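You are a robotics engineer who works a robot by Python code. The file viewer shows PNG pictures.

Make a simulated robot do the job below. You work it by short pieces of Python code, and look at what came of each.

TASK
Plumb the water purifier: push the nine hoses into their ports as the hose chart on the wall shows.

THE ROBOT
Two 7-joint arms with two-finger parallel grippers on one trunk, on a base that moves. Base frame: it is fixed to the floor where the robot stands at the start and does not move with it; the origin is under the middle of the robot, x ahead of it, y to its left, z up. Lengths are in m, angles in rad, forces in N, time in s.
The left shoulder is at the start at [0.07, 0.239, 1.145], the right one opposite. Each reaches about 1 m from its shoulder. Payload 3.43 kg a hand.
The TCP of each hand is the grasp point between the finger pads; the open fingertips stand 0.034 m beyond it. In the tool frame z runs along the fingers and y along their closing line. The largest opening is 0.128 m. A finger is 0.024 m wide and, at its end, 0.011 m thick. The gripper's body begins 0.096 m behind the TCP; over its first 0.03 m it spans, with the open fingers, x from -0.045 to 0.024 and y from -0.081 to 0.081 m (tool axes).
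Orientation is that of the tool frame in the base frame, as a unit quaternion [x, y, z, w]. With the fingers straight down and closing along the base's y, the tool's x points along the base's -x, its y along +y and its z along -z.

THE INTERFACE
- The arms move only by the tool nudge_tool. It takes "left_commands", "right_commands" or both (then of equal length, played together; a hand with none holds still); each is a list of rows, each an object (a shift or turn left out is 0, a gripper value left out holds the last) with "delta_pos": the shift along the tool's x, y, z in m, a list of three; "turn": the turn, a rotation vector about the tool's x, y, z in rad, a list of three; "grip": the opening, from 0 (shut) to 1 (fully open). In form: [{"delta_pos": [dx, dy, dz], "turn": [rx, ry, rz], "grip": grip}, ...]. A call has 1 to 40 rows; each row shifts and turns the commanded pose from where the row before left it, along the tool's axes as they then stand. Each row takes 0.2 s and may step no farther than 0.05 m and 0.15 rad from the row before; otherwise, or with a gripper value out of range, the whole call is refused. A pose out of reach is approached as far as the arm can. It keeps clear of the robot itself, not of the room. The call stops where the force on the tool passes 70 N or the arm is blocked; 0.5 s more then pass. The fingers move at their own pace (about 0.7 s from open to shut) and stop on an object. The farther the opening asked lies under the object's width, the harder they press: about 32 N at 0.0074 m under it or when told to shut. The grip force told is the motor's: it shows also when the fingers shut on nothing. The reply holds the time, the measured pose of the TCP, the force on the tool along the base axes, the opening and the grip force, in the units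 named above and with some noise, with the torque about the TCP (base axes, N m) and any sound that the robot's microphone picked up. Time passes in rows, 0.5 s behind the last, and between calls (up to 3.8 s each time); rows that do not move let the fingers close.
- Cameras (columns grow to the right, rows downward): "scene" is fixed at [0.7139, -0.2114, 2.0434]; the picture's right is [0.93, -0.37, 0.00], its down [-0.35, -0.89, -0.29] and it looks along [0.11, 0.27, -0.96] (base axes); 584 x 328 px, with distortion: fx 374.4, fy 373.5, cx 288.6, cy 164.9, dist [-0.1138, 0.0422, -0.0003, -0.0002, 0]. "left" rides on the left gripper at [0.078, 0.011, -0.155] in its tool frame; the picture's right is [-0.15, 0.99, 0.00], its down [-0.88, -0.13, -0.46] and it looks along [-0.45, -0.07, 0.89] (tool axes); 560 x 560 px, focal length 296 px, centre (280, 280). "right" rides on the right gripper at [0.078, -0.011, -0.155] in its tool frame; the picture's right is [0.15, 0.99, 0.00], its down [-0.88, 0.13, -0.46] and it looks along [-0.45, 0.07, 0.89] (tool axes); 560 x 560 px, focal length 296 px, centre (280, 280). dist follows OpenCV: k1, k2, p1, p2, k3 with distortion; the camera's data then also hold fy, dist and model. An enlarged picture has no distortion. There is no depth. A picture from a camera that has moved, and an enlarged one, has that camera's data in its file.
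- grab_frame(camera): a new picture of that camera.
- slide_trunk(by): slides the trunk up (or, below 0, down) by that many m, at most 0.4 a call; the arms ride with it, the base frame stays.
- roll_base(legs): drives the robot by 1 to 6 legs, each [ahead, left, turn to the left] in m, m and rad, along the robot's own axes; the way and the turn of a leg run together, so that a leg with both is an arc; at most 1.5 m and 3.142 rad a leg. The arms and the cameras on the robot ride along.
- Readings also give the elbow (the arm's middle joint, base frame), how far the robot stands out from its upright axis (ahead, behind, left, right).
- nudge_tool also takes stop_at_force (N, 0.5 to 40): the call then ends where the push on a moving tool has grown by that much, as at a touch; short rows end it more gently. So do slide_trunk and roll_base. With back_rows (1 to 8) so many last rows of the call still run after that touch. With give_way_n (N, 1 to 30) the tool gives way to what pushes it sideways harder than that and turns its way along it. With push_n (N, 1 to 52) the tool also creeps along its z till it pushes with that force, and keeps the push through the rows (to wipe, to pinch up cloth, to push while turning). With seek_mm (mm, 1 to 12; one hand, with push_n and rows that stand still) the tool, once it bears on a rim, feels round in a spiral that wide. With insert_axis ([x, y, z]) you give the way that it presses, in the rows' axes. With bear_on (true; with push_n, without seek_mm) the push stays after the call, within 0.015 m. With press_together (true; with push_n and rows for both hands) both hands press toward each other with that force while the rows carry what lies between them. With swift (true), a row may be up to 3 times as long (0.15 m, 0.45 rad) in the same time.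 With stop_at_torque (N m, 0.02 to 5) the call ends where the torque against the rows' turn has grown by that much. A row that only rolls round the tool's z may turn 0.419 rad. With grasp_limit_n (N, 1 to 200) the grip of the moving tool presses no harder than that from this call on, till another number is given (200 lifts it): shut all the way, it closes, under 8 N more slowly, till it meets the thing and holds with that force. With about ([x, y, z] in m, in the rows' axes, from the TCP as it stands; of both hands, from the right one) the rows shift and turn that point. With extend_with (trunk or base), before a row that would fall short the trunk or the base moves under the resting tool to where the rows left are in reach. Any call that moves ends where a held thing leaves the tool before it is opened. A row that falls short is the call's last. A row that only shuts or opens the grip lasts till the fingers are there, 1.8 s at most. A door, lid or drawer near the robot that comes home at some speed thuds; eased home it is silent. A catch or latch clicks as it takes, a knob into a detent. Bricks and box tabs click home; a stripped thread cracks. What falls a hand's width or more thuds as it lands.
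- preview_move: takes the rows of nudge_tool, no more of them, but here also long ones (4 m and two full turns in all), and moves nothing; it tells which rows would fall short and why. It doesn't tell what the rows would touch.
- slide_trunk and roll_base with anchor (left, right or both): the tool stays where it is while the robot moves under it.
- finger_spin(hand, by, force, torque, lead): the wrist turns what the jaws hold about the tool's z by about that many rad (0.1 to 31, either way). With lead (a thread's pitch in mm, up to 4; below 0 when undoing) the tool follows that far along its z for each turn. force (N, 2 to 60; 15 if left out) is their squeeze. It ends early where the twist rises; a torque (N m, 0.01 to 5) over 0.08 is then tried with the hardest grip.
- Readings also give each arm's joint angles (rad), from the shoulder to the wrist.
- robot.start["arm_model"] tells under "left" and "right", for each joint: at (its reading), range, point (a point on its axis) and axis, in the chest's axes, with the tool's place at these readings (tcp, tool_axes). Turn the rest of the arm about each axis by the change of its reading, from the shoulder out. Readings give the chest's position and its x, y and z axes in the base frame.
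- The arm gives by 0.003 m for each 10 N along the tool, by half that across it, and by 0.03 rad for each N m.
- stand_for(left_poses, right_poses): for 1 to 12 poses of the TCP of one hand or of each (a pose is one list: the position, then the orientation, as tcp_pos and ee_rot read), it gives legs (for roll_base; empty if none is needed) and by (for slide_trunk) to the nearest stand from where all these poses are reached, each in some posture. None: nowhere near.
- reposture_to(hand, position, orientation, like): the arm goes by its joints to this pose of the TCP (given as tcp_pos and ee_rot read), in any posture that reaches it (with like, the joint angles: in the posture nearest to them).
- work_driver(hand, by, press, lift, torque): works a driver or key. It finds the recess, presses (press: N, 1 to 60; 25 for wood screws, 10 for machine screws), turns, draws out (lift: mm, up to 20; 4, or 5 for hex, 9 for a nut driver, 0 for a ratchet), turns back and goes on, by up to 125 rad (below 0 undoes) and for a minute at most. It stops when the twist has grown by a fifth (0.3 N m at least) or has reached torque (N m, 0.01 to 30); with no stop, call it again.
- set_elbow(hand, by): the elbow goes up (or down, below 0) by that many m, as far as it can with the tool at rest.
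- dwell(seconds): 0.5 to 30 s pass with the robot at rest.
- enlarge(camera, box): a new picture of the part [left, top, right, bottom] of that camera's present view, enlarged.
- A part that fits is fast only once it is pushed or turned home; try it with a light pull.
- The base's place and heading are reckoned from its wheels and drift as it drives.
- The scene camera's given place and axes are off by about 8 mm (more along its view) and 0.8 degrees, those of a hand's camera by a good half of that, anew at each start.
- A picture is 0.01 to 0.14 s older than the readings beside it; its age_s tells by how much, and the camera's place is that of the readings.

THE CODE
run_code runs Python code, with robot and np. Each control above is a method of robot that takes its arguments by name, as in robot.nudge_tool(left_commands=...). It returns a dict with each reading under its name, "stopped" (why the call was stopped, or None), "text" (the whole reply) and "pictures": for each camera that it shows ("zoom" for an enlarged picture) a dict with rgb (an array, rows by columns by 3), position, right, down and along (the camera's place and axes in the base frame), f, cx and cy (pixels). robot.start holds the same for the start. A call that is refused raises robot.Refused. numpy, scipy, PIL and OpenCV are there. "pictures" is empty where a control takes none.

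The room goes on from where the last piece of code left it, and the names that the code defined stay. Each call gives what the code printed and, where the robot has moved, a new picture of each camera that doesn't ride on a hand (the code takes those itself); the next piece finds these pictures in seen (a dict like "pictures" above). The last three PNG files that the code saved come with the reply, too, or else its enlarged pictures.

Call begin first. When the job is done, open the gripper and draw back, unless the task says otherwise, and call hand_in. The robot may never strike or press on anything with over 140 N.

Request:
begin()

```text
The code runs in /workdir/runs/start0.
time: 0.0
left_tcp_pos: [0.4095, 0.3248, 1.2769]
left_ee_rot: [-0.001, 1.0, 0.0, -0.001]
left_wrist_force: [0.6, -0.7, -0.1]
left_torque: [0.0, -0.01, -0.05]
left_width: 0.1279
left_grip_force: 0.0
left_joint angles: [-0.161, 2.346, 0.723, 1.892, -0.695, 1.679, -2.409]
left_elbow: [0.1453, 0.5279, 1.4541]
right_tcp_pos: [0.4386, -0.0561, 1.2932]
right_ee_rot: [0.0, 1.0, 0.0, 0.0]
right_wrist_force: [-0.3, -0.6, -0.5]
right_torque: [0.01, 0.0, 0.01]
right_width: 0.1281
right_grip_force: 0.1
right_joint angles: [2.117, 0.342, -1.182, 1.691, -0.929, 2.009, -1.541]
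right_elbow: [0.4161, -0.3522, 1.3728]
trunk travel left (down, up): [-0.625, 0.315]
robot x, y, heading: [0.0009, 0.0011, -0.002]
stands out: [0.514, 0.299, 0.62, 0.43]
chest position: [0.0031, 0.0011, 1.1441]
chest axes: [[1.0, 0.0, -0.0031], [0.0, 1.0, -0.001], [0.0031, 0.001, 1.0]]
at 0 s; pictures: scene
```

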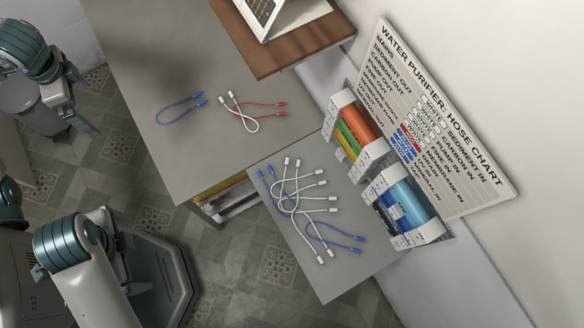

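```python
from PIL import Image
import json
def save(p,name,scale=1):
    im=Image.fromarray(p['rgb'])
    if scale!=1: im=im.resize((int(im.width*scale),int(im.height*scale)),Image.LANCZOS)
    im.save(name)
print({k:(v if k not in('pictures',) else None) for k,v in robot.start.items() if k!='text'})
r=robot.enlarge(camera='scene',box=[340,10,530,230]); z=r['pictures']['zoom']; print(z['rgb'].shape,{k:v for k,v in z.items() if k!='rgb'}); save(z,'a.png')
r=robot.enlarge(camera='scene',box=[310,75,470,260]); z=r['pictures']['zoom']; save(z,'b.png')
r=robot.enlarge(camera='scene',box=[140,70,380,280]); z=r['pictures']['zoom']; save(z,'c.png')
```

```text
{'stopped': None, 'time': 0.0, 'left_tcp_pos': [0.4095, 0.3248, 1.2769], 'left_ee_rot': [-0.001, 1.0, 0.0, -0.001], 'left_wrist_force': [0.6, -0.7, -0.1], 'left_torque': [0.0, -0.01, -0.05], 'left_width': 0.1279, 'left_grip_force': 0.0, 'left_joint angles': [-0.161, 2.346, 0.723, 1.892, -0.695, 1.679, -2.409], 'left_elbow': [0.1453, 0.5279, 1.4541], 'right_tcp_pos': [0.4386, -0.0561, 1.2932], 'right_ee_rot': [0.0, 1.0, 0.0, 0.0], 'right_wrist_force': [-0.3, -0.6, -0.5], 'right_torque': [0.01, 0.0, 0.01], 'right_width': 0.1281, 'right_grip_force': 0.1, 'right_joint angles': [2.117, 0.342, -1.182, 1.691, -0.929, 2.009, -1.541], 'right_elbow': [0.4161, -0.3522, 1.3728], 'trunk travel left (down, up)': [-0.625, 0.315], 'robot x, y, heading': [0.0009, 0.0011, -0.002], 'stands out': [0.514, 0.299, 0.62, 0.43], 'chest position': [0.0031, 0.0011, 1.1441], 'chest axes': [[1.0, 0.0, -0.0031], [0.0, 1.0, -0.001], [0.0031, 0.001, 1.0]], 'pictures': None, 'arm_model': {'left': {'at': [-0.16144, 2.34625, 0.72309, 1.89281, -0.69412, 1.67883, -2.40821], 'range': [[-1.15192, 2.96706], [-0.40143, 2.56563], [-2.56563, 2.56563], [0.03491, 2.51327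], [-2.86234, 2.86234], [-2.00713, 2.00713], [-3.00197, 3.00197]], 'point': [[0.0665, 0.1622, 0.0007], [0.0665, 0.2383, 0.0008], [0.0806, 0.33, 0.0897], [0.1403, 0.5288, 0.3086], [0.2317, 0.4745, 0.3456], [0.4006, 0.3221, 0.371], [0.4009, 0.3222, 0.316]], 'axis': [[0.0, -1.0, -0.001], [0.9875, 0.0002, -0.1577], [-0.1104, -0.7135, -0.6919], [0.569, 0.5255, -0.6326], [-0.7381, 0.6655, -0.1111], [0.6693, 0.743, 0.0042], [-0.0052, -0.0009, 1.0]], 'slides': [False, False, False, False, False, False, False], 'tcp': [0.4018, 0.3224, 0.135], 'tool_axes': [[-1.0, -0.0001, -0.0052], [-0.0001, 1.0, 0.0009], [0.0052, 0.0009, -1.0]]}, 'right': {'at': [2.11674, 0.34261, -1.18141, 1.69035, -0.92921, 2.00852, -1.5406], 'range': [[-1.15192, 2.96706], [-0.40143, 2.56563], [-2.56563, 2.56563], [0.03491, 2.51327], [-2.86234, 2.86234], [-2.00713, 2.00713], [-3.00197, 3.00197]], 'point': [[0.0665, -0.1644, 0.0004], [0.0665, -0.2406, 0.0003], [0.1697, -0.2838, 0.0635], [0.4129, -0.3562, 0.2266], [0.436, -0.2663, 0.2902], [0.4293, -0.0592, 0.3874], [0.4296, -0.0591, 0.3324]], 'axis': [[0.0, -1.0, -0.001], [0.5218, 0.0008, -0.8531], [0.8035, -0.3363, 0.4911], [-0.5915, -0.3582, 0.7224], [-0.0293, 0.9049, 0.4247], [-0.9995, -0.0301, -0.0049], [0.0048, 0.0011, -1.0]], 'slides': [False, False, False, False, False, False, False], 'tcp': [0.4305, -0.0589, 0.1514], 'tool_axes': [[-1.0, 0.0002, -0.0048], [0.0002, 1.0, 0.0011], [0.0048, 0.0011, -1.0]]}}}
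(327, 584, 3) {'position': array([ 0.7139, -0.2114,  2.0434]), 'right': array([ 0.9298, -0.3681,  0.    ]), 'down': array([-0.3521, -0.8895, -0.2913]), 'along': array([ 0.1072,  0.2708, -0.9566]), 'f': 525.9, 'cx': 134.7, 'cy': 231.1, 'age_s': 0.075}
at 0 s; pictures: a.png, b.png, c.png
```

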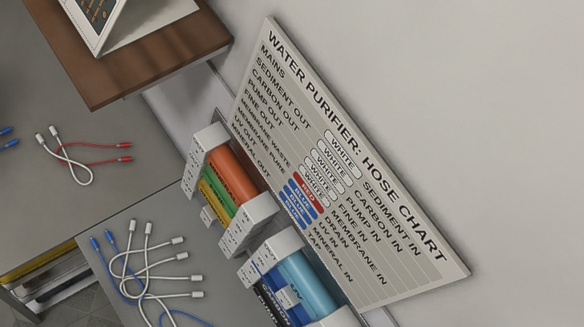

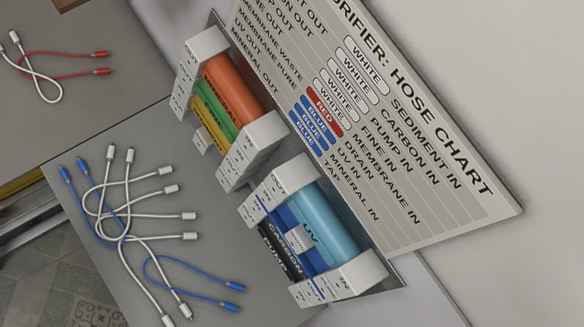

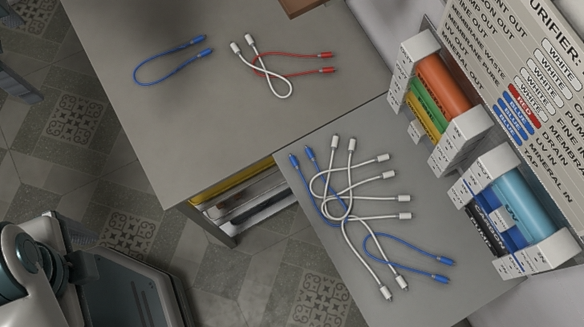

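```python
for c in ['left','right']:
    r=robot.grab_frame(camera=c); p=r['pictures'][c]; print({k:v for k,v in p.items() if k!='rgb'}); save(p,c+'.png',1.5)
print(r['text'])
print({k:v for k,v in robot.start['pictures']['scene'].items() if k!='rgb'})
```

```text
{'position': array([0.3319, 0.3372, 1.4321]), 'right': array([ 0.147 ,  0.9891, -0.0023]), 'down': array([ 0.8808, -0.1299,  0.4553]), 'along': array([ 0.45  , -0.0689, -0.8903]), 'f': 296.5, 'cx': 280.0, 'cy': 280.0, 'age_s': 0.067}
{'position': array([ 0.3612, -0.0686,  1.4477]), 'right': array([-0.1465,  0.9891, -0.0011]), 'down': array([0.8816, 0.1311, 0.4535]), 'along': array([ 0.4488,  0.0655, -0.8913]), 'f': 296.5, 'cx': 280.0, 'cy': 280.0, 'age_s': 0.073}
taken
{'position': array([ 0.7139, -0.2114,  2.0434]), 'right': array([ 0.9298, -0.3681,  0.    ]), 'down': array([-0.3521, -0.8895, -0.2913]), 'along': array([ 0.1072,  0.2708, -0.9566]), 'f': 374.4, 'cx': 288.6, 'cy': 164.9, 'fy': 373.5, 'dist': array([-0.1138,  0.0422, -0.0003, -0.0002,  0.    ]), 'model': 'radial', 'age_s': 0.075}
at 0 s; pictures: left.png, right.png
```

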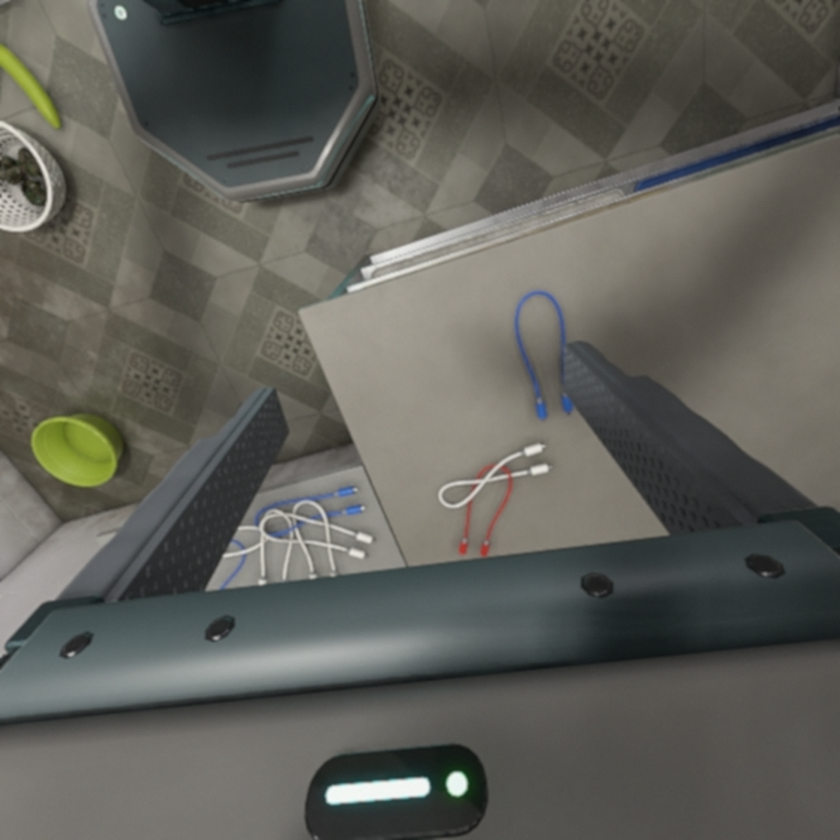

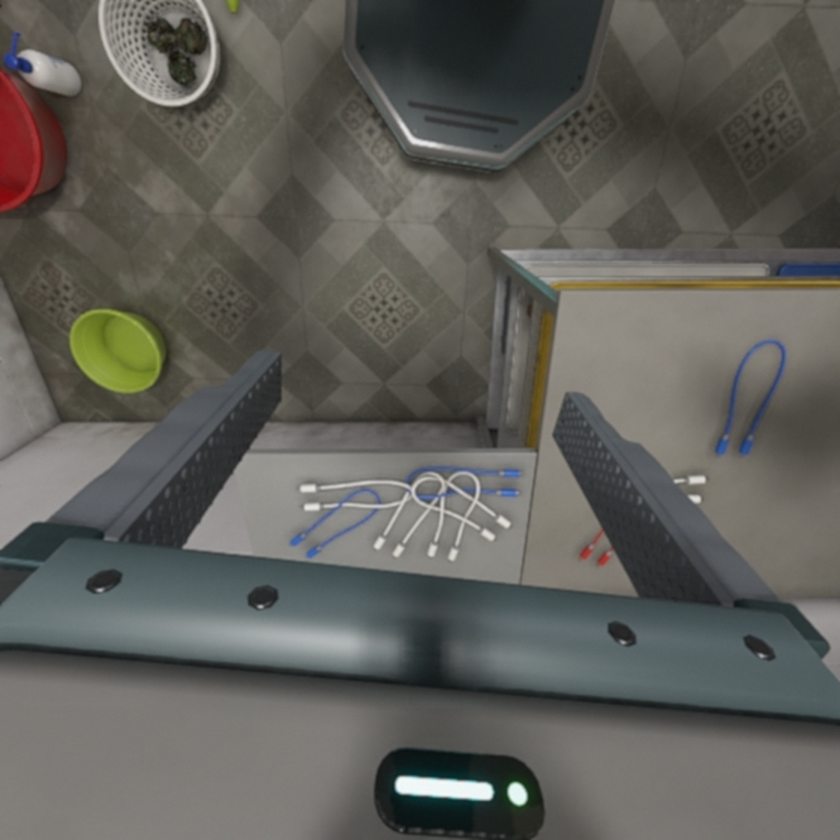

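```python
import cv2
from scipy.spatial.transform import Rotation as Rot
def ray(p,u,v):
    if 'dist' in p and p['dist'] is not None:
        K=np.array([[p['f'],0,p['cx']],[0,p.get('fy',p['f']),p['cy']],[0,0,1]])
        x,y=cv2.undistortPoints(np.array([[[u,v]]],float),K,np.array(p['dist']))[0,0]
    else:
        x=(u-p['cx'])/p['f']; y=(v-p['cy'])/p['f']
    d=np.array(p['along'])+x*np.array(p['right'])+y*np.array(p['down'])
    return np.array(p['position']),d/np.linalg.norm(d)
def proj(p,X):
    d=np.array(X)-p['position']; z=d@p['along']; x=d@p['right']/z; y=d@p['down']/z
    if 'dist' in p and p['dist'] is not None:
        k1,k2=p['dist'][:2]; r2=x*x+y*y; s=1+k1*r2+k2*r2*r2; x*=s;y*=s
    return np.array([p['cx']+p['f']*x,p['cy']+p.get('fy',p['f'])*y])
def tri(*rays):
    A=np.zeros((3,3));b=np.zeros(3)
    for o,d in rays:
        M=np.eye(3)-np.outer(d,d);A+=M;b+=M@o
    X=np.linalg.solve(A,b)
    return X,[float(np.linalg.norm(np.cross(X-o,d))) for o,d in rays]
def onplane(r,P,n):
    o,d=r; n=np.array(n,float); return o+d*((np.array(P)-o)@n)/(d@n)
def onz(r,z): return onplane(r,[0,0,z],[0,0,1])
np.set_printoptions(precision=4,suppress=True,linewidth=150)
S=robot.start['pictures']['scene']
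L=robot.grab_frame(camera='left')['pictures']['left'];R=robot.grab_frame(camera='right')['pictures']['right']
for s,l,r in [((198,95),(568,404),(747,445)),((202,103),(542,410),(722,445)),((175,205),(300,311),(558,291)),((282,104),(486,549),(605,558)),((283,114),(464,547),(586,552)),((259,174),(347,491),(512,473)),((270,169),(355,510),(510,493)),((246,166),(360,466),(536,451))]:
    print(tri(ray(S,*s),ray(L,l[0]/1.5,l[1]/1.5),ray(R,r[0]/1.5,r[1]/1.5)))
for s in [(323,304),(246,166),(175,205),(323,130),(400,257)]:
    print(s,onz(ray(S,*s),0.8))
```

```text
(array([0.6436, 0.5109, 0.8207]), [0.004858347259995719, 0.005104603480289474, 0.0006099575693761023])
(array([0.6485, 0.4722, 0.8208]), [0.004135420995668101, 0.004608934947397795, 0.002327922841401321])
(array([0.4501, 0.1449, 0.8106]), [0.0062324542282244, 0.004398916362773754, 0.005968619219901242])
(array([0.9166, 0.3652, 0.8172]), [0.006104618565299906, 0.005661794284992932, 0.0006811232152533817])
(array([0.9061, 0.3258, 0.8176]), [0.005752890975419294, 0.005758677227601669, 0.000776314496753421])
(array([0.75  , 0.1451, 0.8234]), [0.0059890936125504305, 0.0057632895069112235, 0.0014886601726802687])
(array([0.7907, 0.1498, 0.8234]), [0.0071642700122174375, 0.005947416560761812, 0.001345130180625301])
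(array([0.7127, 0.181 , 0.8142]), [0.005696157077750901, 0.0020991546776197934, 0.00495144065530022])
(323, 304) [ 0.7847 -0.3285  0.8   ]
(246, 166) [0.7142 0.1913 0.8   ]
(175, 205) [0.4416 0.1499 0.8   ]
(323, 130) [1.016 0.217 0.8  ]
(400, 257) [ 1.0765 -0.2884  0.8   ]
at 0 s; pictures: none, as the robot has not moved
```

```python
ST={'r':robot.start}
def upd(r):
    if 'right_tcp_pos' in r and 'left_tcp_pos' in r: ST['r']=r
    elif any(k.endswith('_tcp_pos') for k in r):
        d=dict(ST['r']); d.update(r); ST['r']=d
    return r
def pose(h):
    r=ST['r']; return np.array(r[h+'_tcp_pos']),Rot.from_quat(r[h+'_ee_rot'])
def Rtool(yaw,pitch,flip=False,roll=0):
    # yaw deg about Z (0: heading +X); pitch deg: 0 straight down, 90 horizontal ahead
    R0=Rot.from_quat([0,1,0,0])
    R=Rot.from_euler('z',yaw,degrees=True)*Rot.from_euler('x',roll,degrees=True)*Rot.from_euler('y',-pitch,degrees=True)*R0
    if flip: R=R*Rot.from_euler('z',180,degrees=True)
    return R
def mkrows(p0,R0,p1,R1,step=0.04,astep=0.12,grip=None,n=None):
    rv=(R0.inv()*R1).as_rotvec()
    if n is None: n=int(max(1,np.ceil(np.linalg.norm(p1-p0)/step),np.ceil(np.linalg.norm(rv)/astep)))
    rows=[];Rc=R0
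    for i in range(n):
        row={'delta_pos':[float(x) for x in Rc.inv().apply((p1-p0)/n)],'turn':[float(x) for x in rv/n]}
        if grip is not None: row['grip']=float(grip)
        rows.append(row); Rc=Rc*Rot.from_rotvec(rv/n)
    return rows
def brief(r,h):
    print(h,'t',r.get('time'),'pos',r.get(h+'_tcp_pos'),'F',r.get(h+'_wrist_force'),'T',r.get(h+'_torque'),'w',r.get(h+'_width'),'gf',r.get(h+'_grip_force'),'stop',r.get('stopped'))
def goto(h,p1,R1=None,step=0.04,astep=0.12,grip=None,quiet=False,**kw):
    p0,R0=pose(h); p1=np.array(p1,float)
    if R1 is None: R1=R0
    rows=mkrows(p0,R0,p1,R1,step,astep,grip)
    for i in range(0,len(rows),40):
        r=upd(robot.nudge_tool(**{h+'_commands':rows[i:i+40]},**kw))
        if r['stopped']: break
    p,R=pose(h)
    if not quiet:
        brief(r,h); print('   err mm',(p-p1)*1000,'deg',np.degrees((R*R1.inv()).as_rotvec()))
    return r
def preview(h,p1,R1):
    p0,R0=pose(h)
    r=robot.preview_move(**{h+'_commands':mkrows(p0,R0,np.array(p1,float),R1,0.1,0.2)})
    return r['text']
def grab(c,name=None,scale=1.5,rot=False):
    p=robot.grab_frame(camera=c)['pictures'][c]
    if name:
        im=Image.fromarray(p['rgb'])
        im=im.resize((int(im.width*scale),int(im.height*scale)),Image.LANCZOS)
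        if rot: im=im.rotate(180)
        im.save(name)
    return p
def zoom(c,box,name=None,scale=1.0,rot=False):
    p=robot.enlarge(camera=c,box=[int(b) for b in box])['pictures']['zoom']
    if name:
        im=Image.fromarray(p['rgb'])
        if scale!=1: im=im.resize((int(im.width*scale),int(im.height*scale)),Image.LANCZOS)
        if rot: im=im.rotate(180)
        im.save(name)
    return p
print(preview('right',[0.62,-0.08,1.15],Rtool(8,45)))
```

```text
every row is in reach
at 0 s; pictures: scene
```

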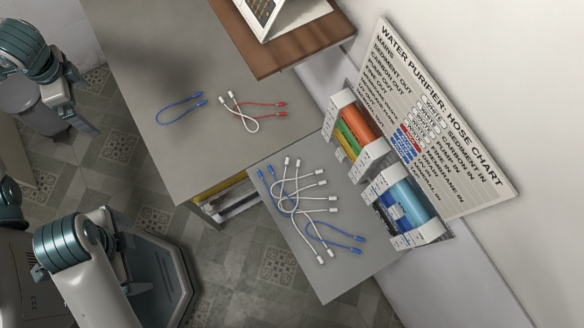

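```python
r=goto('right',[0.68,-0.08,1.17],Rtool(8,45))
print(r['text'])
V1=grab('right','a.png',1.8,rot=True)
```

```text
right t 2.9 pos [0.6796, -0.0805, 1.1705] F [-0.2, 0.1, 0.2] T [0.0, 0.0, -0.03] w 0.1281 gf 0.0 stop None
   err mm [-0.4 -0.5  0.5] deg [-0.0605  0.0918 -0.078 ]
time: 2.9
left_tcp_pos: [0.4096, 0.3243, 1.277]
left_ee_rot: [-0.001, 1.0, 0.0, -0.001]
left_wrist_force: [-0.4, -0.7, 0.4]
left_torque: [-0.04, 0.01, 0.0]
left_width: 0.1279
left_grip_force: 0.1
left_joint angles: [-0.162, 2.346, 0.723, 1.895, -0.695, 1.677, -2.407]
left_elbow: [0.1456, 0.5325, 1.4529]
right_tcp_pos: [0.6796, -0.0805, 1.1705]
right_ee_rot: [-0.064, 0.922, 0.026, 0.381]
right_wrist_force: [-0.2, 0.1, 0.2]
right_torque: [0.0, 0.0, -0.03]
right_width: 0.1281
right_grip_force: 0.0
right_joint angles: [2.005, 0.534, -1.599, 1.915, -1.906, 1.384, -1.841]
right_elbow: [0.421, -0.4273, 1.3089]
right joints allow a turn about the tool's z of: [5.236, -1.222]
trunk travel left (down, up): [-0.625, 0.315]
robot x, y, heading: [0.0009, 0.0011, -0.002]
stands out: [0.722, 0.299, 0.62, 0.494]
chest position: [0.0032, 0.0007, 1.1461]
chest axes: [[1.0, 0.0, -0.0033], [0.0, 1.0, -0.0007], [0.0033, 0.0007, 1.0]]
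at 3 s; pictures: scene, a.png
```

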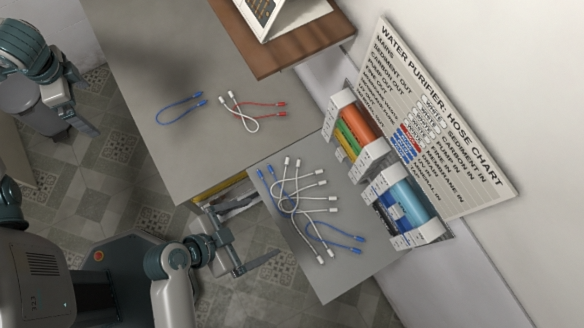

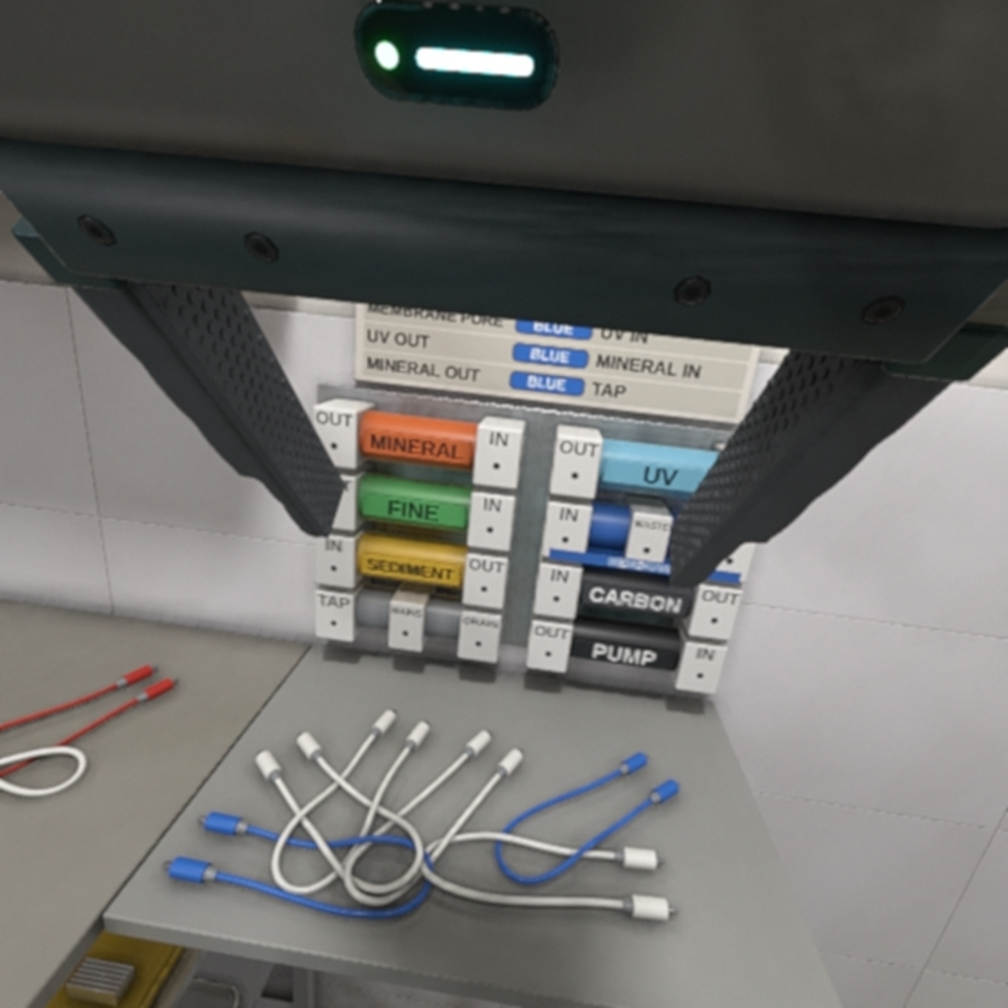

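```python
Z1=zoom('right',[135,160,400,360],'a.png',1.8,rot=True)
Z2=zoom('right',[160,20,480,200],'b.png',1.8,rot=True)
Z3=zoom('right',[165,35,255,145],'c.png',1.8,rot=True)
print(Z1['rgb'].shape)
```

```text
(560, 560, 3)
at 3 s; pictures: a.png, b.png, c.png
```

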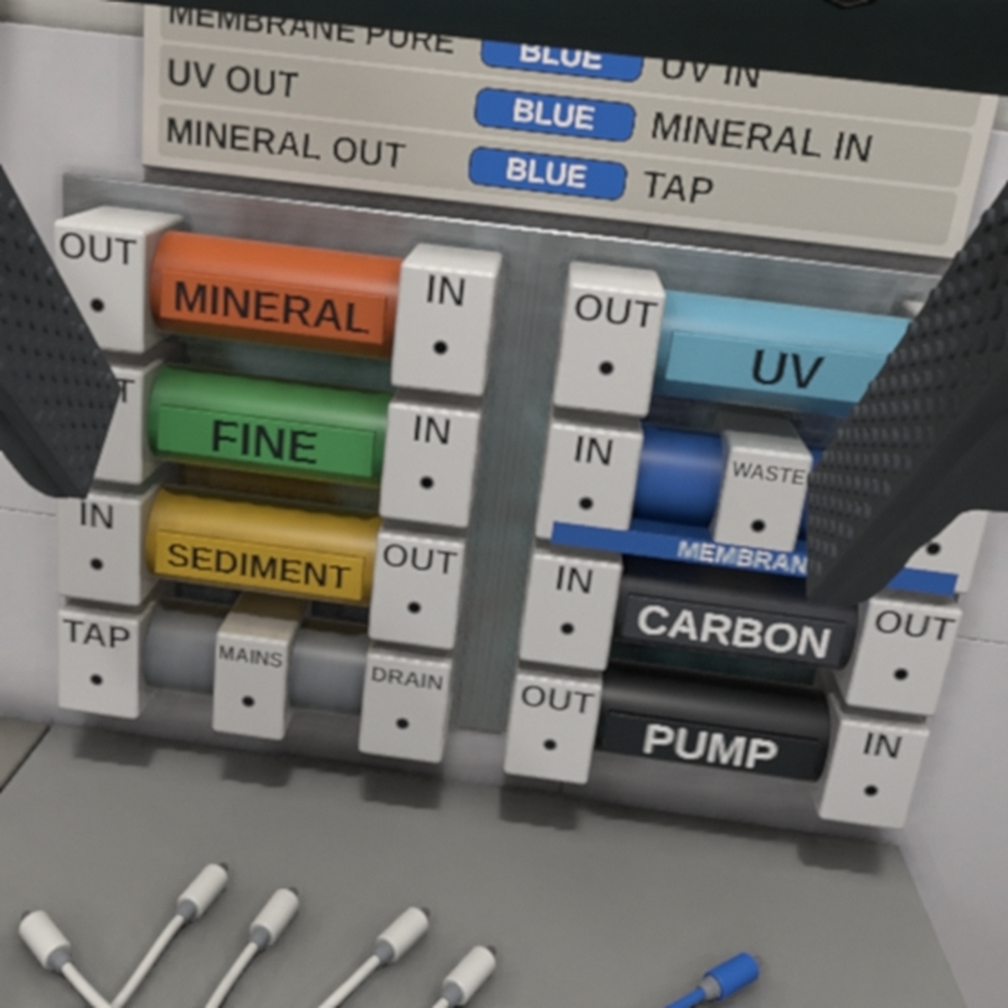

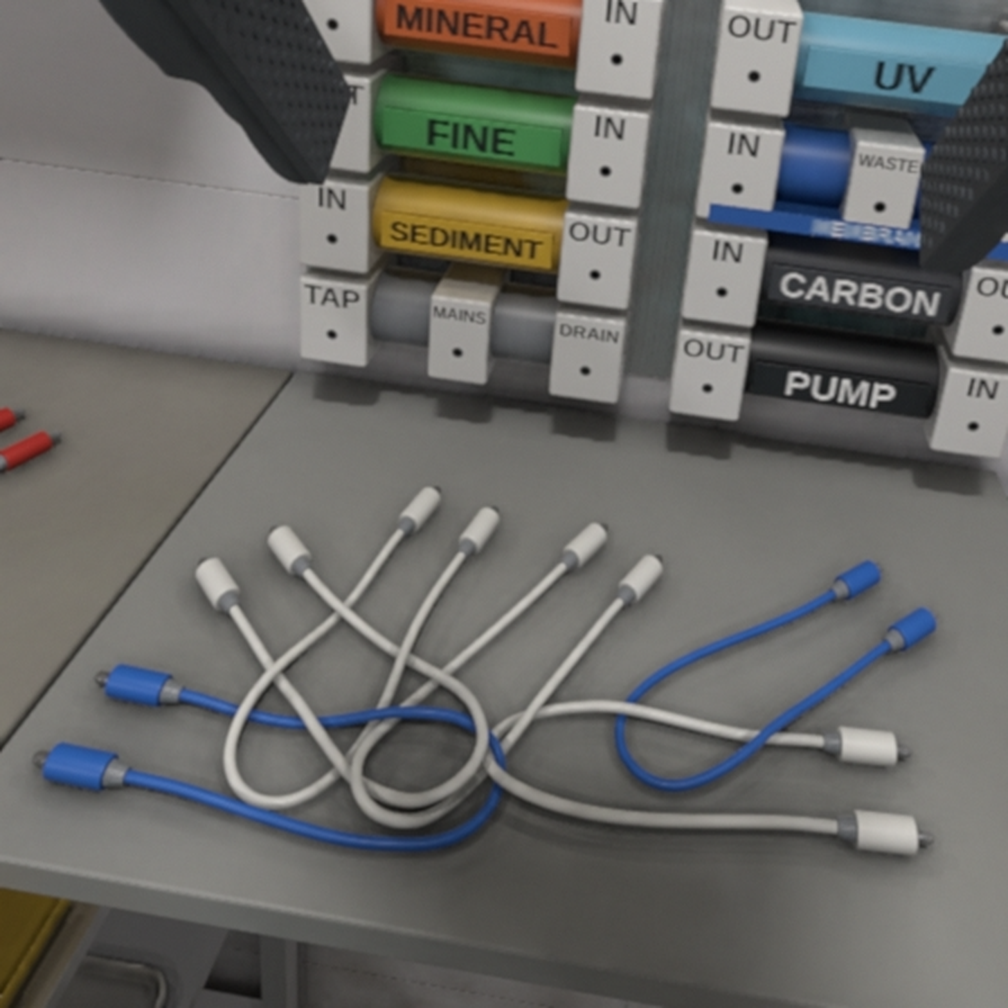

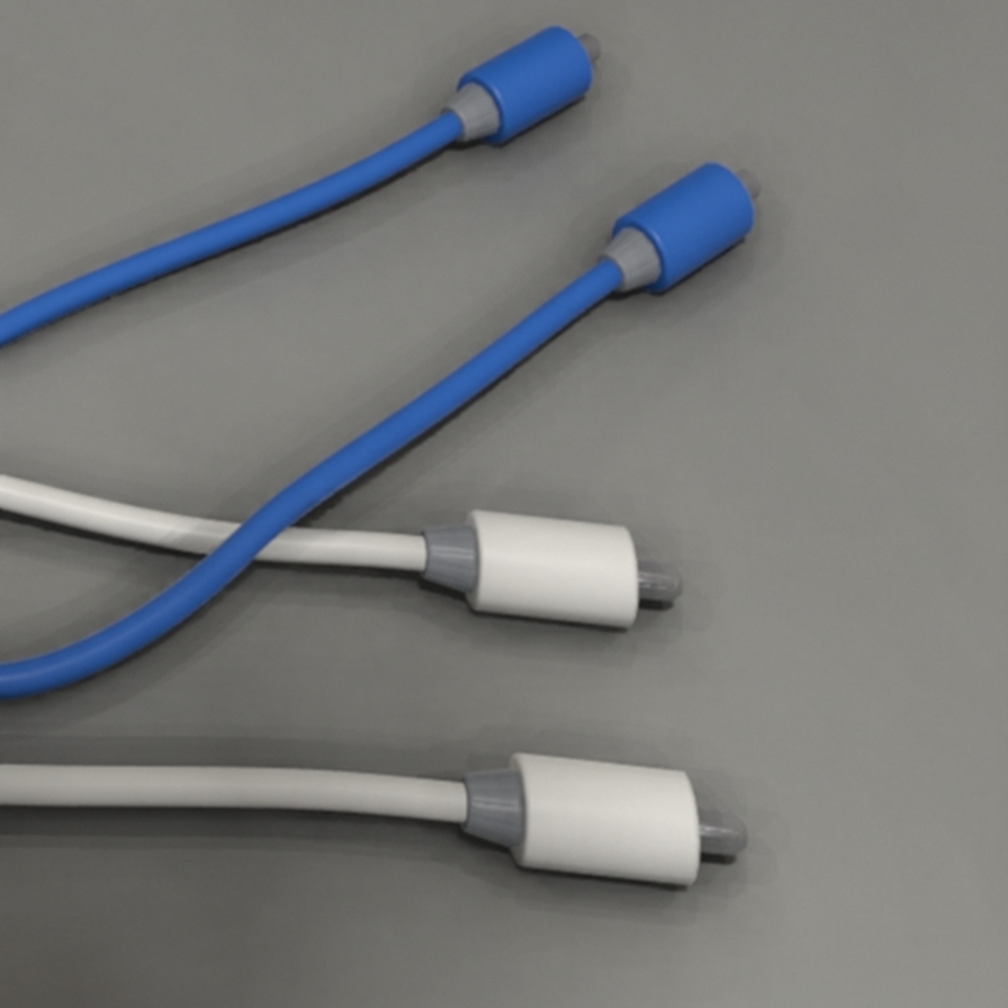

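```python
r=goto('right',[0.72,-0.05,1.36],Rtool(8,70))
V2=grab('right','a.png',1.8,rot=True)
```

```text
right t 4.6 pos [0.7188, -0.0509, 1.3618] F [-0.5, 0.2, 0.3] T [0.05, 0.03, 0.0] w 0.1281 gf 0.0 stop None
   err mm [-1.2 -0.9  1.8] deg [-0.1233 -0.0021  0.1752]
at 5 s; pictures: scene, a.png
```

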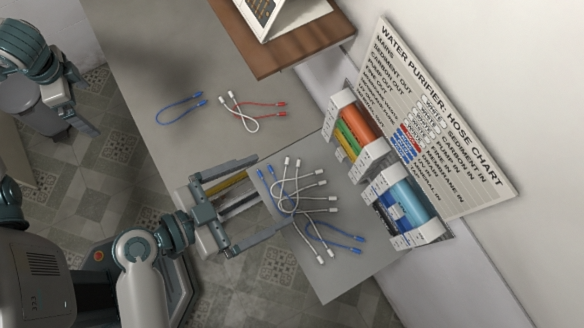

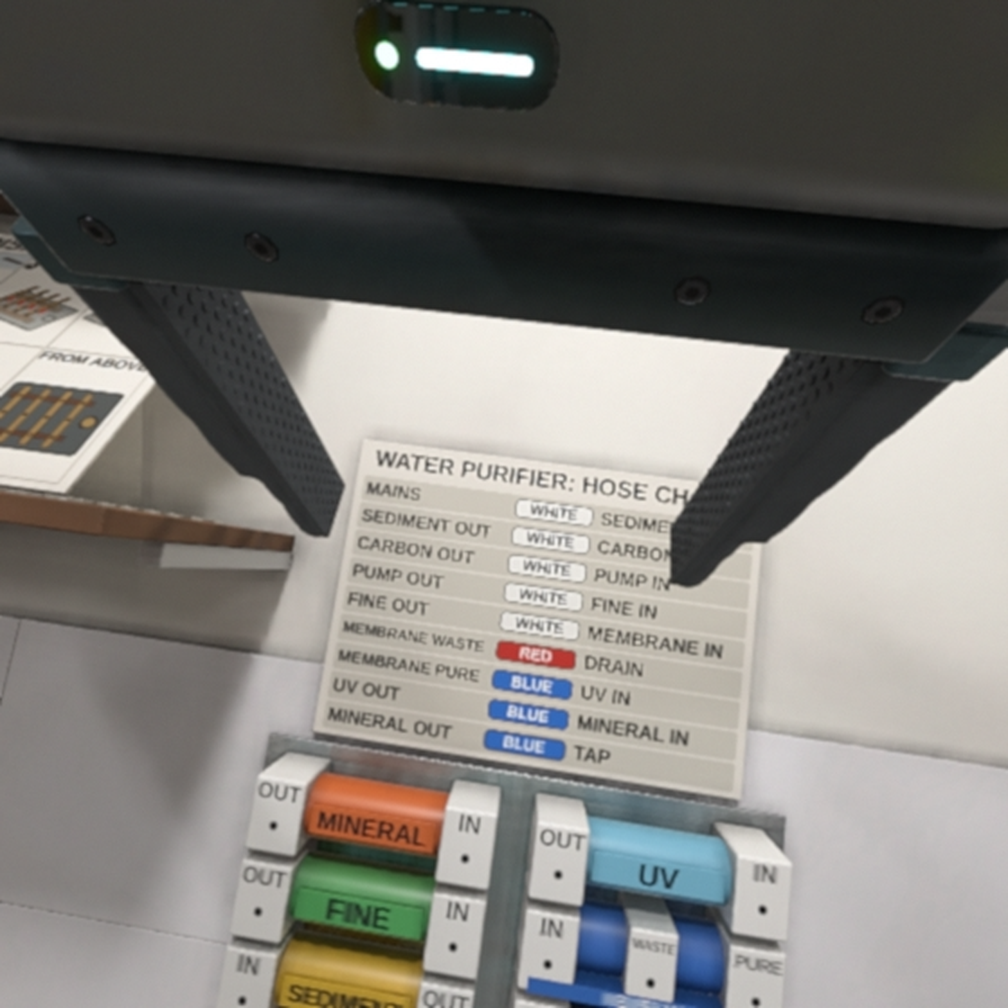

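```python
import time
th=np.radians(8)
def uv(X): return np.array([X[0]*np.cos(th)+X[1]*np.sin(th),-X[0]*np.sin(th)+X[1]*np.cos(th),X[2]])
for n,(u,v),z in [('base fl',(505,168),0.15),('base fr',(407,157),0.15),('base r',(345,55),0.15),('base l',(598,85),0.15),('basin edge',(166,345),0.12),('basin edge2',(115,309),0.12),('basket',(220,50),0.12),('basket2',(170,105),0.12),('leg',(490,249),0.0),('wall',(300,421),0),('corner',(58,423),0),('tub',(66,140),0.15),('green',(238,5),0.05)]:
    X=onz(ray(R,u/1.5,v/1.5),z); print(n,X,uv(X))
def unrot(u,v,s=1.8): return (560-u/s-0.5,560-v/s-0.5)
for a,b in [((334,446),(273,825)),((496,466),(465,859)),((575,475),(558,874)),((490,530),(452,946)),((647,550),(651,982)),((561,544),(547,963))]:
    X,e=tri(ray(V1,*unrot(*a)),ray(V2,*unrot(*b)));print(X,uv(X),e)
```

```text
base fl [0.2722 0.1351 0.15  ] [0.2884 0.0959 0.15  ]
base fr [ 0.2848 -0.1144  0.15  ] [ 0.2661 -0.1529  0.15  ]
base r [ 0.1044 -0.2832  0.15  ] [ 0.064  -0.2949  0.15  ]
base l [0.073  0.3129 0.15  ] [0.1159 0.2997 0.15  ]
basin edge [ 0.8881 -0.7845  0.12  ] [ 0.7703 -0.9005  0.12  ]
basin edge2 [ 0.7967 -0.9225  0.12  ] [ 0.6606 -1.0244  0.12  ]
basket [ 0.1322 -0.5799  0.12  ] [ 0.0502 -0.5927  0.12  ]
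basket2 [ 0.259  -0.7077  0.12  ] [ 0.158  -0.7369  0.12  ]
leg [0.4791 0.1634 0.    ] [0.4971 0.0951 0.    ]
wall [ 1.1588 -0.3957  0.    ] [ 1.0924 -0.5531  0.    ]
corner [ 1.2977 -1.2738  0.    ] [ 1.1078 -1.442   0.    ]
tub [ 0.3727 -0.9562  0.15  ] [ 0.236  -0.9988  0.15  ]
green [ 0.0273 -0.5596  0.05  ] [-0.0508 -0.5579  0.05  ]
[1.0076 0.1745 1.092 ] [1.0221 0.0326 1.092 ] [0.00014787417457232265, 0.00014787417457234016]
[1.0302 0.0055 1.0929] [ 1.021  -0.1379  1.0929] [0.0007560993058435452, 0.0007560993058433327]
[ 1.0431 -0.0734  1.0935] [ 1.0228 -0.2178  1.0935] [0.0005718436306091857, 0.0005718436306091873]
[1.0349 0.0066 1.0213] [ 1.0257 -0.1375  1.0213] [0.000204171373183381, 0.00020417137318353047]
[ 1.0583 -0.158   1.0226] [ 1.0261 -0.3037  1.0226] [0.0009708673206719634, 0.0009708673206718899]
[ 1.0637 -0.0702  1.01  ] [ 1.0435 -0.2176  1.01  ] [0.002999771665561944, 0.002999771665562007]
at 5 s; pictures: none, as the robot has not moved
```

```python
X,e=tri(ray(S,357,31),ray(V2,*unrot(293,537)));print(X,uv(X),e)
for s in [(258,80),(357,31),(210,0),(263,43),(333,10)]:
    Y=onz(ray(S,*s),X[2]);print(s,uv(Y))
r=goto('right',[0.5,-0.15,1.28],Rtool(0,40))
r=upd(robot.roll_base(legs=[[0,0,float(th)],[0.24,-0.21,0]]))
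print(r['text'])
L=grab('left','a.png',1.5,rot=True);R=grab('right','b.png',1.5,rot=True)
```

```text
[1.0491 0.2282 1.3417] [1.0707 0.08   1.3417] [0.004953798013931279, 0.0049537980139315605]
(258, 80) [0.8198 0.073  1.3417]
(357, 31) [1.072  0.075  1.3417]
(210, 0) [0.8227 0.3179 1.3417]
(263, 43) [0.8731 0.1498 1.3417]
(333, 10) [1.0557 0.1506 1.3417]
right t 6.8 pos [0.4993, -0.1498, 1.2771] F [0.7, 0.0, -0.8] T [-0.01, 0.0, -0.02] w 0.1281 gf 0.0 stop None
   err mm [-0.7  0.2 -2.9] deg [ 0.2644  0.0142 -0.3914]
time: 10.3
left_tcp_pos: [0.6201, 0.2079, 1.2758]
left_ee_rot: [-0.071, 0.998, -0.001, 0.0]
left_wrist_force: [-0.6, -0.5, -0.7]
left_torque: [-0.03, -0.04, -0.01]
left_width: 0.1279
left_grip_force: 0.0
left_joint angles: [-0.162, 2.347, 0.723, 1.89, -0.693, 1.679, -2.409]
left_elbow: [0.3276, 0.3755, 1.454]
right_tcp_pos: [0.7766, -0.248, 1.2779]
right_ee_rot: [-0.063, 0.938, 0.025, 0.341]
right_wrist_force: [-0.7, -0.1, 0.5]
right_torque: [0.0, 0.01, -0.01]
right_width: 0.1281
right_grip_force: 0.1
right_joint angles: [2.313, 0.67, -1.426, 2.154, -1.447, 1.695, -1.641]
right_elbow: [0.6575, -0.5991, 1.3884]
trunk travel left (down, up): [-0.625, 0.315]
robot x, y, heading: [0.2631, -0.1707, 0.14]
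stands out: [0.53, 0.299, 0.619, 0.552]
chest position: [0.263, -0.1692, 1.1445]
chest axes: [[0.9899, 0.1414, -0.0023], [-0.1414, 0.99, -0.0006], [0.0022, 0.001, 1.0]]
at 10 s; pictures: scene, a.png, b.png
```

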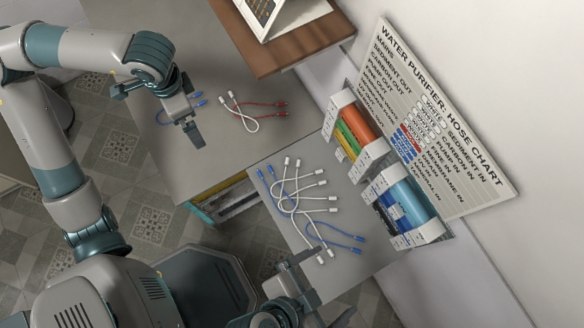

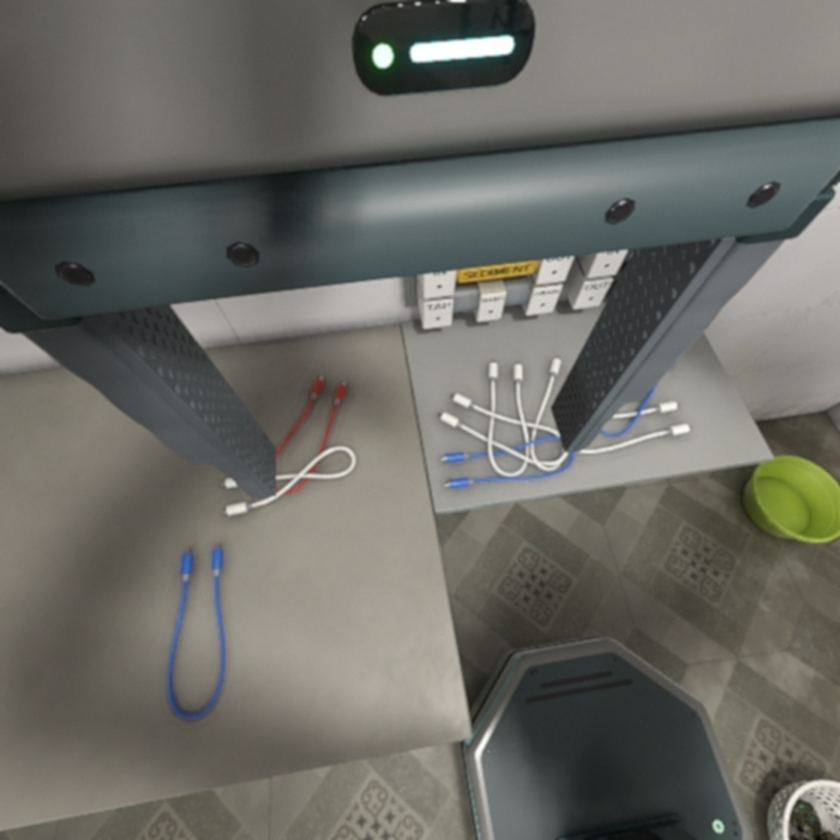

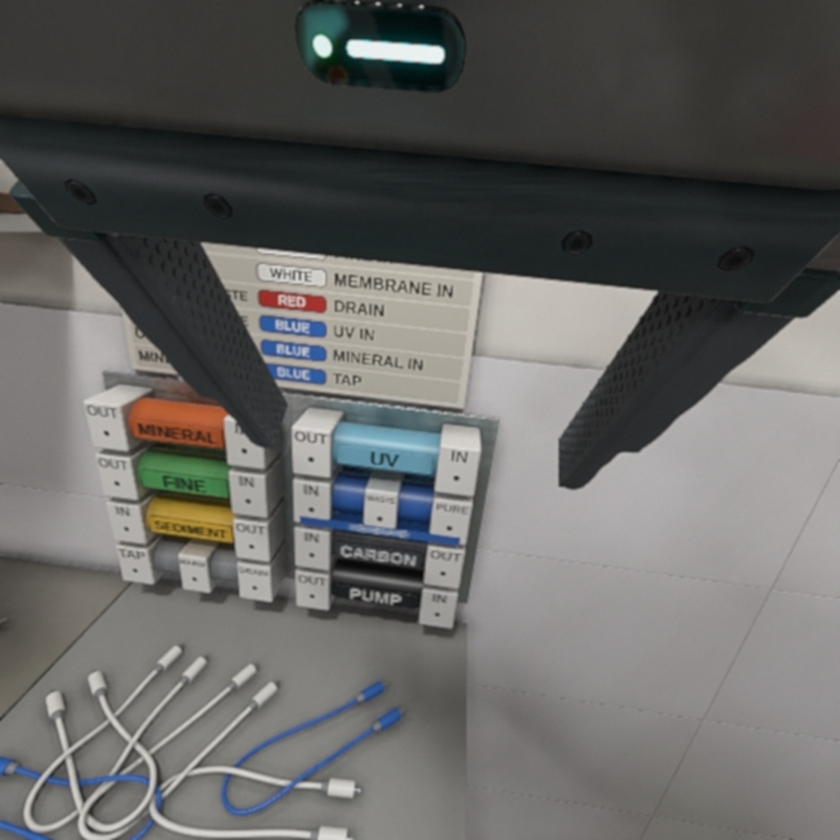

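```python
def W(u,v=None,z=None):
    if v is None: u,v,z=u
    return np.array([u*np.cos(th)-v*np.sin(th),u*np.sin(th)+v*np.cos(th),z])
def RW(yaw,pitch,flip=False,roll=0): return Rtool(8+yaw,pitch,flip,roll)
cols={1:0.033,2:-0.052,3:-0.137,4:-0.218,5:-0.303,6:-0.388}; rws={1:0.880,2:0.951,3:1.022,4:1.093}
PN={'TAP':(1,1),'MAINS':(1,2),'DRAIN':(1,3),'PUMP_OUT':(1,4),'PUMP_IN':(1,6),'SED_IN':(2,1),'SED_OUT':(2,3),'CARB_IN':(2,4),'CARB_OUT':(2,6),
'FINE_OUT':(3,1),'FINE_IN':(3,3),'MEM_IN':(3,4),'WASTE':(3,5),'PURE':(3,6),'MIN_OUT':(4,1),'MIN_IN':(4,3),'UV_OUT':(4,4),'UV_IN':(4,6)}
P0={k:W(1.023,cols[c],rws[r]) for k,(r,c) in PN.items()}
def viewports(h):
    p=grab(h)
    q=np.array([proj(p,X) for X in P0.values()])
    lo=np.clip(q.min(0)-15,0,560);hi=np.clip(q.max(0)+15,0,560)
    z=zoom(h,[lo[0],lo[1],hi[0],hi[1]])
    return dict(full=p,zoom=z,h=h,pose=pose(h))
VR=[]
for (pos,yaw,pitch,roll) in [((0.72,-0.20,1.12),0,45,0),((0.84,-0.28,1.05),0,45,0),((0.82,-0.36,1.05),25,50,0),((0.82,-0.12,1.05),-5,45,0),((0.80,-0.20,1.0),0,55,0)]:
    t=preview('right',W(*pos),RW(yaw,pitch,roll=roll)); print(t)
    if 'every row' not in t: continue
    goto('right',W(*pos),RW(yaw,pitch,roll=roll)); upd(robot.dwell(seconds=0.5)); VR.append(viewports('right'))
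def mosaic(ims,name,ncol=3,size=500,rot=True):
    nrow=(len(ims)+ncol-1)//ncol
    M=Image.new('RGB',(size*ncol,size*nrow))
    for i,a in enumerate(ims):
        im=Image.fromarray(a).resize((size,size),Image.LANCZOS)
        M.paste(im.rotate(180) if rot else im,((i%ncol)*size,(i//ncol)*size))
    M.save(name)
def marks(p,pts,col=(255,0,0),r=6):
    a=p['rgb'].copy()
    for X in pts:
        q=proj(p,X); cv2.circle(a,(int(round(q[0]*16)),int(round(q[1]*16))),r*16,col,1,cv2.LINE_AA,4)
    return a
mosaic([marks(v['zoom'],P0.values()) for v in VR],'a.png')
```

```text
every row is in reach
right t 12.3 pos [0.7402, -0.0977, 1.121] F [-0.1, -0.8, 0.9] T [0.01, 0.02, 0.0] w 0.1281 gf 0.2 stop None
   err mm [-0.6276  0.149   1.    ] deg [ 0.1429 -0.1502  0.3713]
every row is in reach
right t 14.4 pos [0.8703, -0.1601, 1.0493] F [0.3, 0.5, 0.2] T [-0.04, 0.0, -0.01] w 0.1281 gf 0.0 stop None
   err mm [-0.4936  0.2697 -0.7   ] deg [-0.1224  0.0875 -0.2274]
every row is in reach
right t 16.3 pos [0.8619, -0.2428, 1.0501] F [-0.1, -0.1, 0.4] T [-0.02, -0.01, 0.01] w 0.1281 gf 0.2 stop None
   err mm [-0.2221 -0.4254  0.1   ] deg [0.375  0.0846 0.2757]
every row is in reach
right t 18.8 pos [0.8281, -0.0065, 1.0496] F [-0.4, -0.2, -0.4] T [0.01, 0.0, 0.04] w 0.1281 gf 0.1 stop None
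   err mm [-0.6206 -1.7898 -0.4   ] deg [-0.2074  0.0722 -0.1085]
every row is in reach
right t 20.5 pos [0.8227, -0.0867, 1.002] F [0.0, -0.3, 0.1] T [-0.02, 0.01, -0.02] w 0.1281 gf 0.0 stop None
   err mm [2.6509 0.0151 2.    ] deg [ 0.0822 -0.1796  0.3109]
at 21 s; pictures: scene, a.png
```

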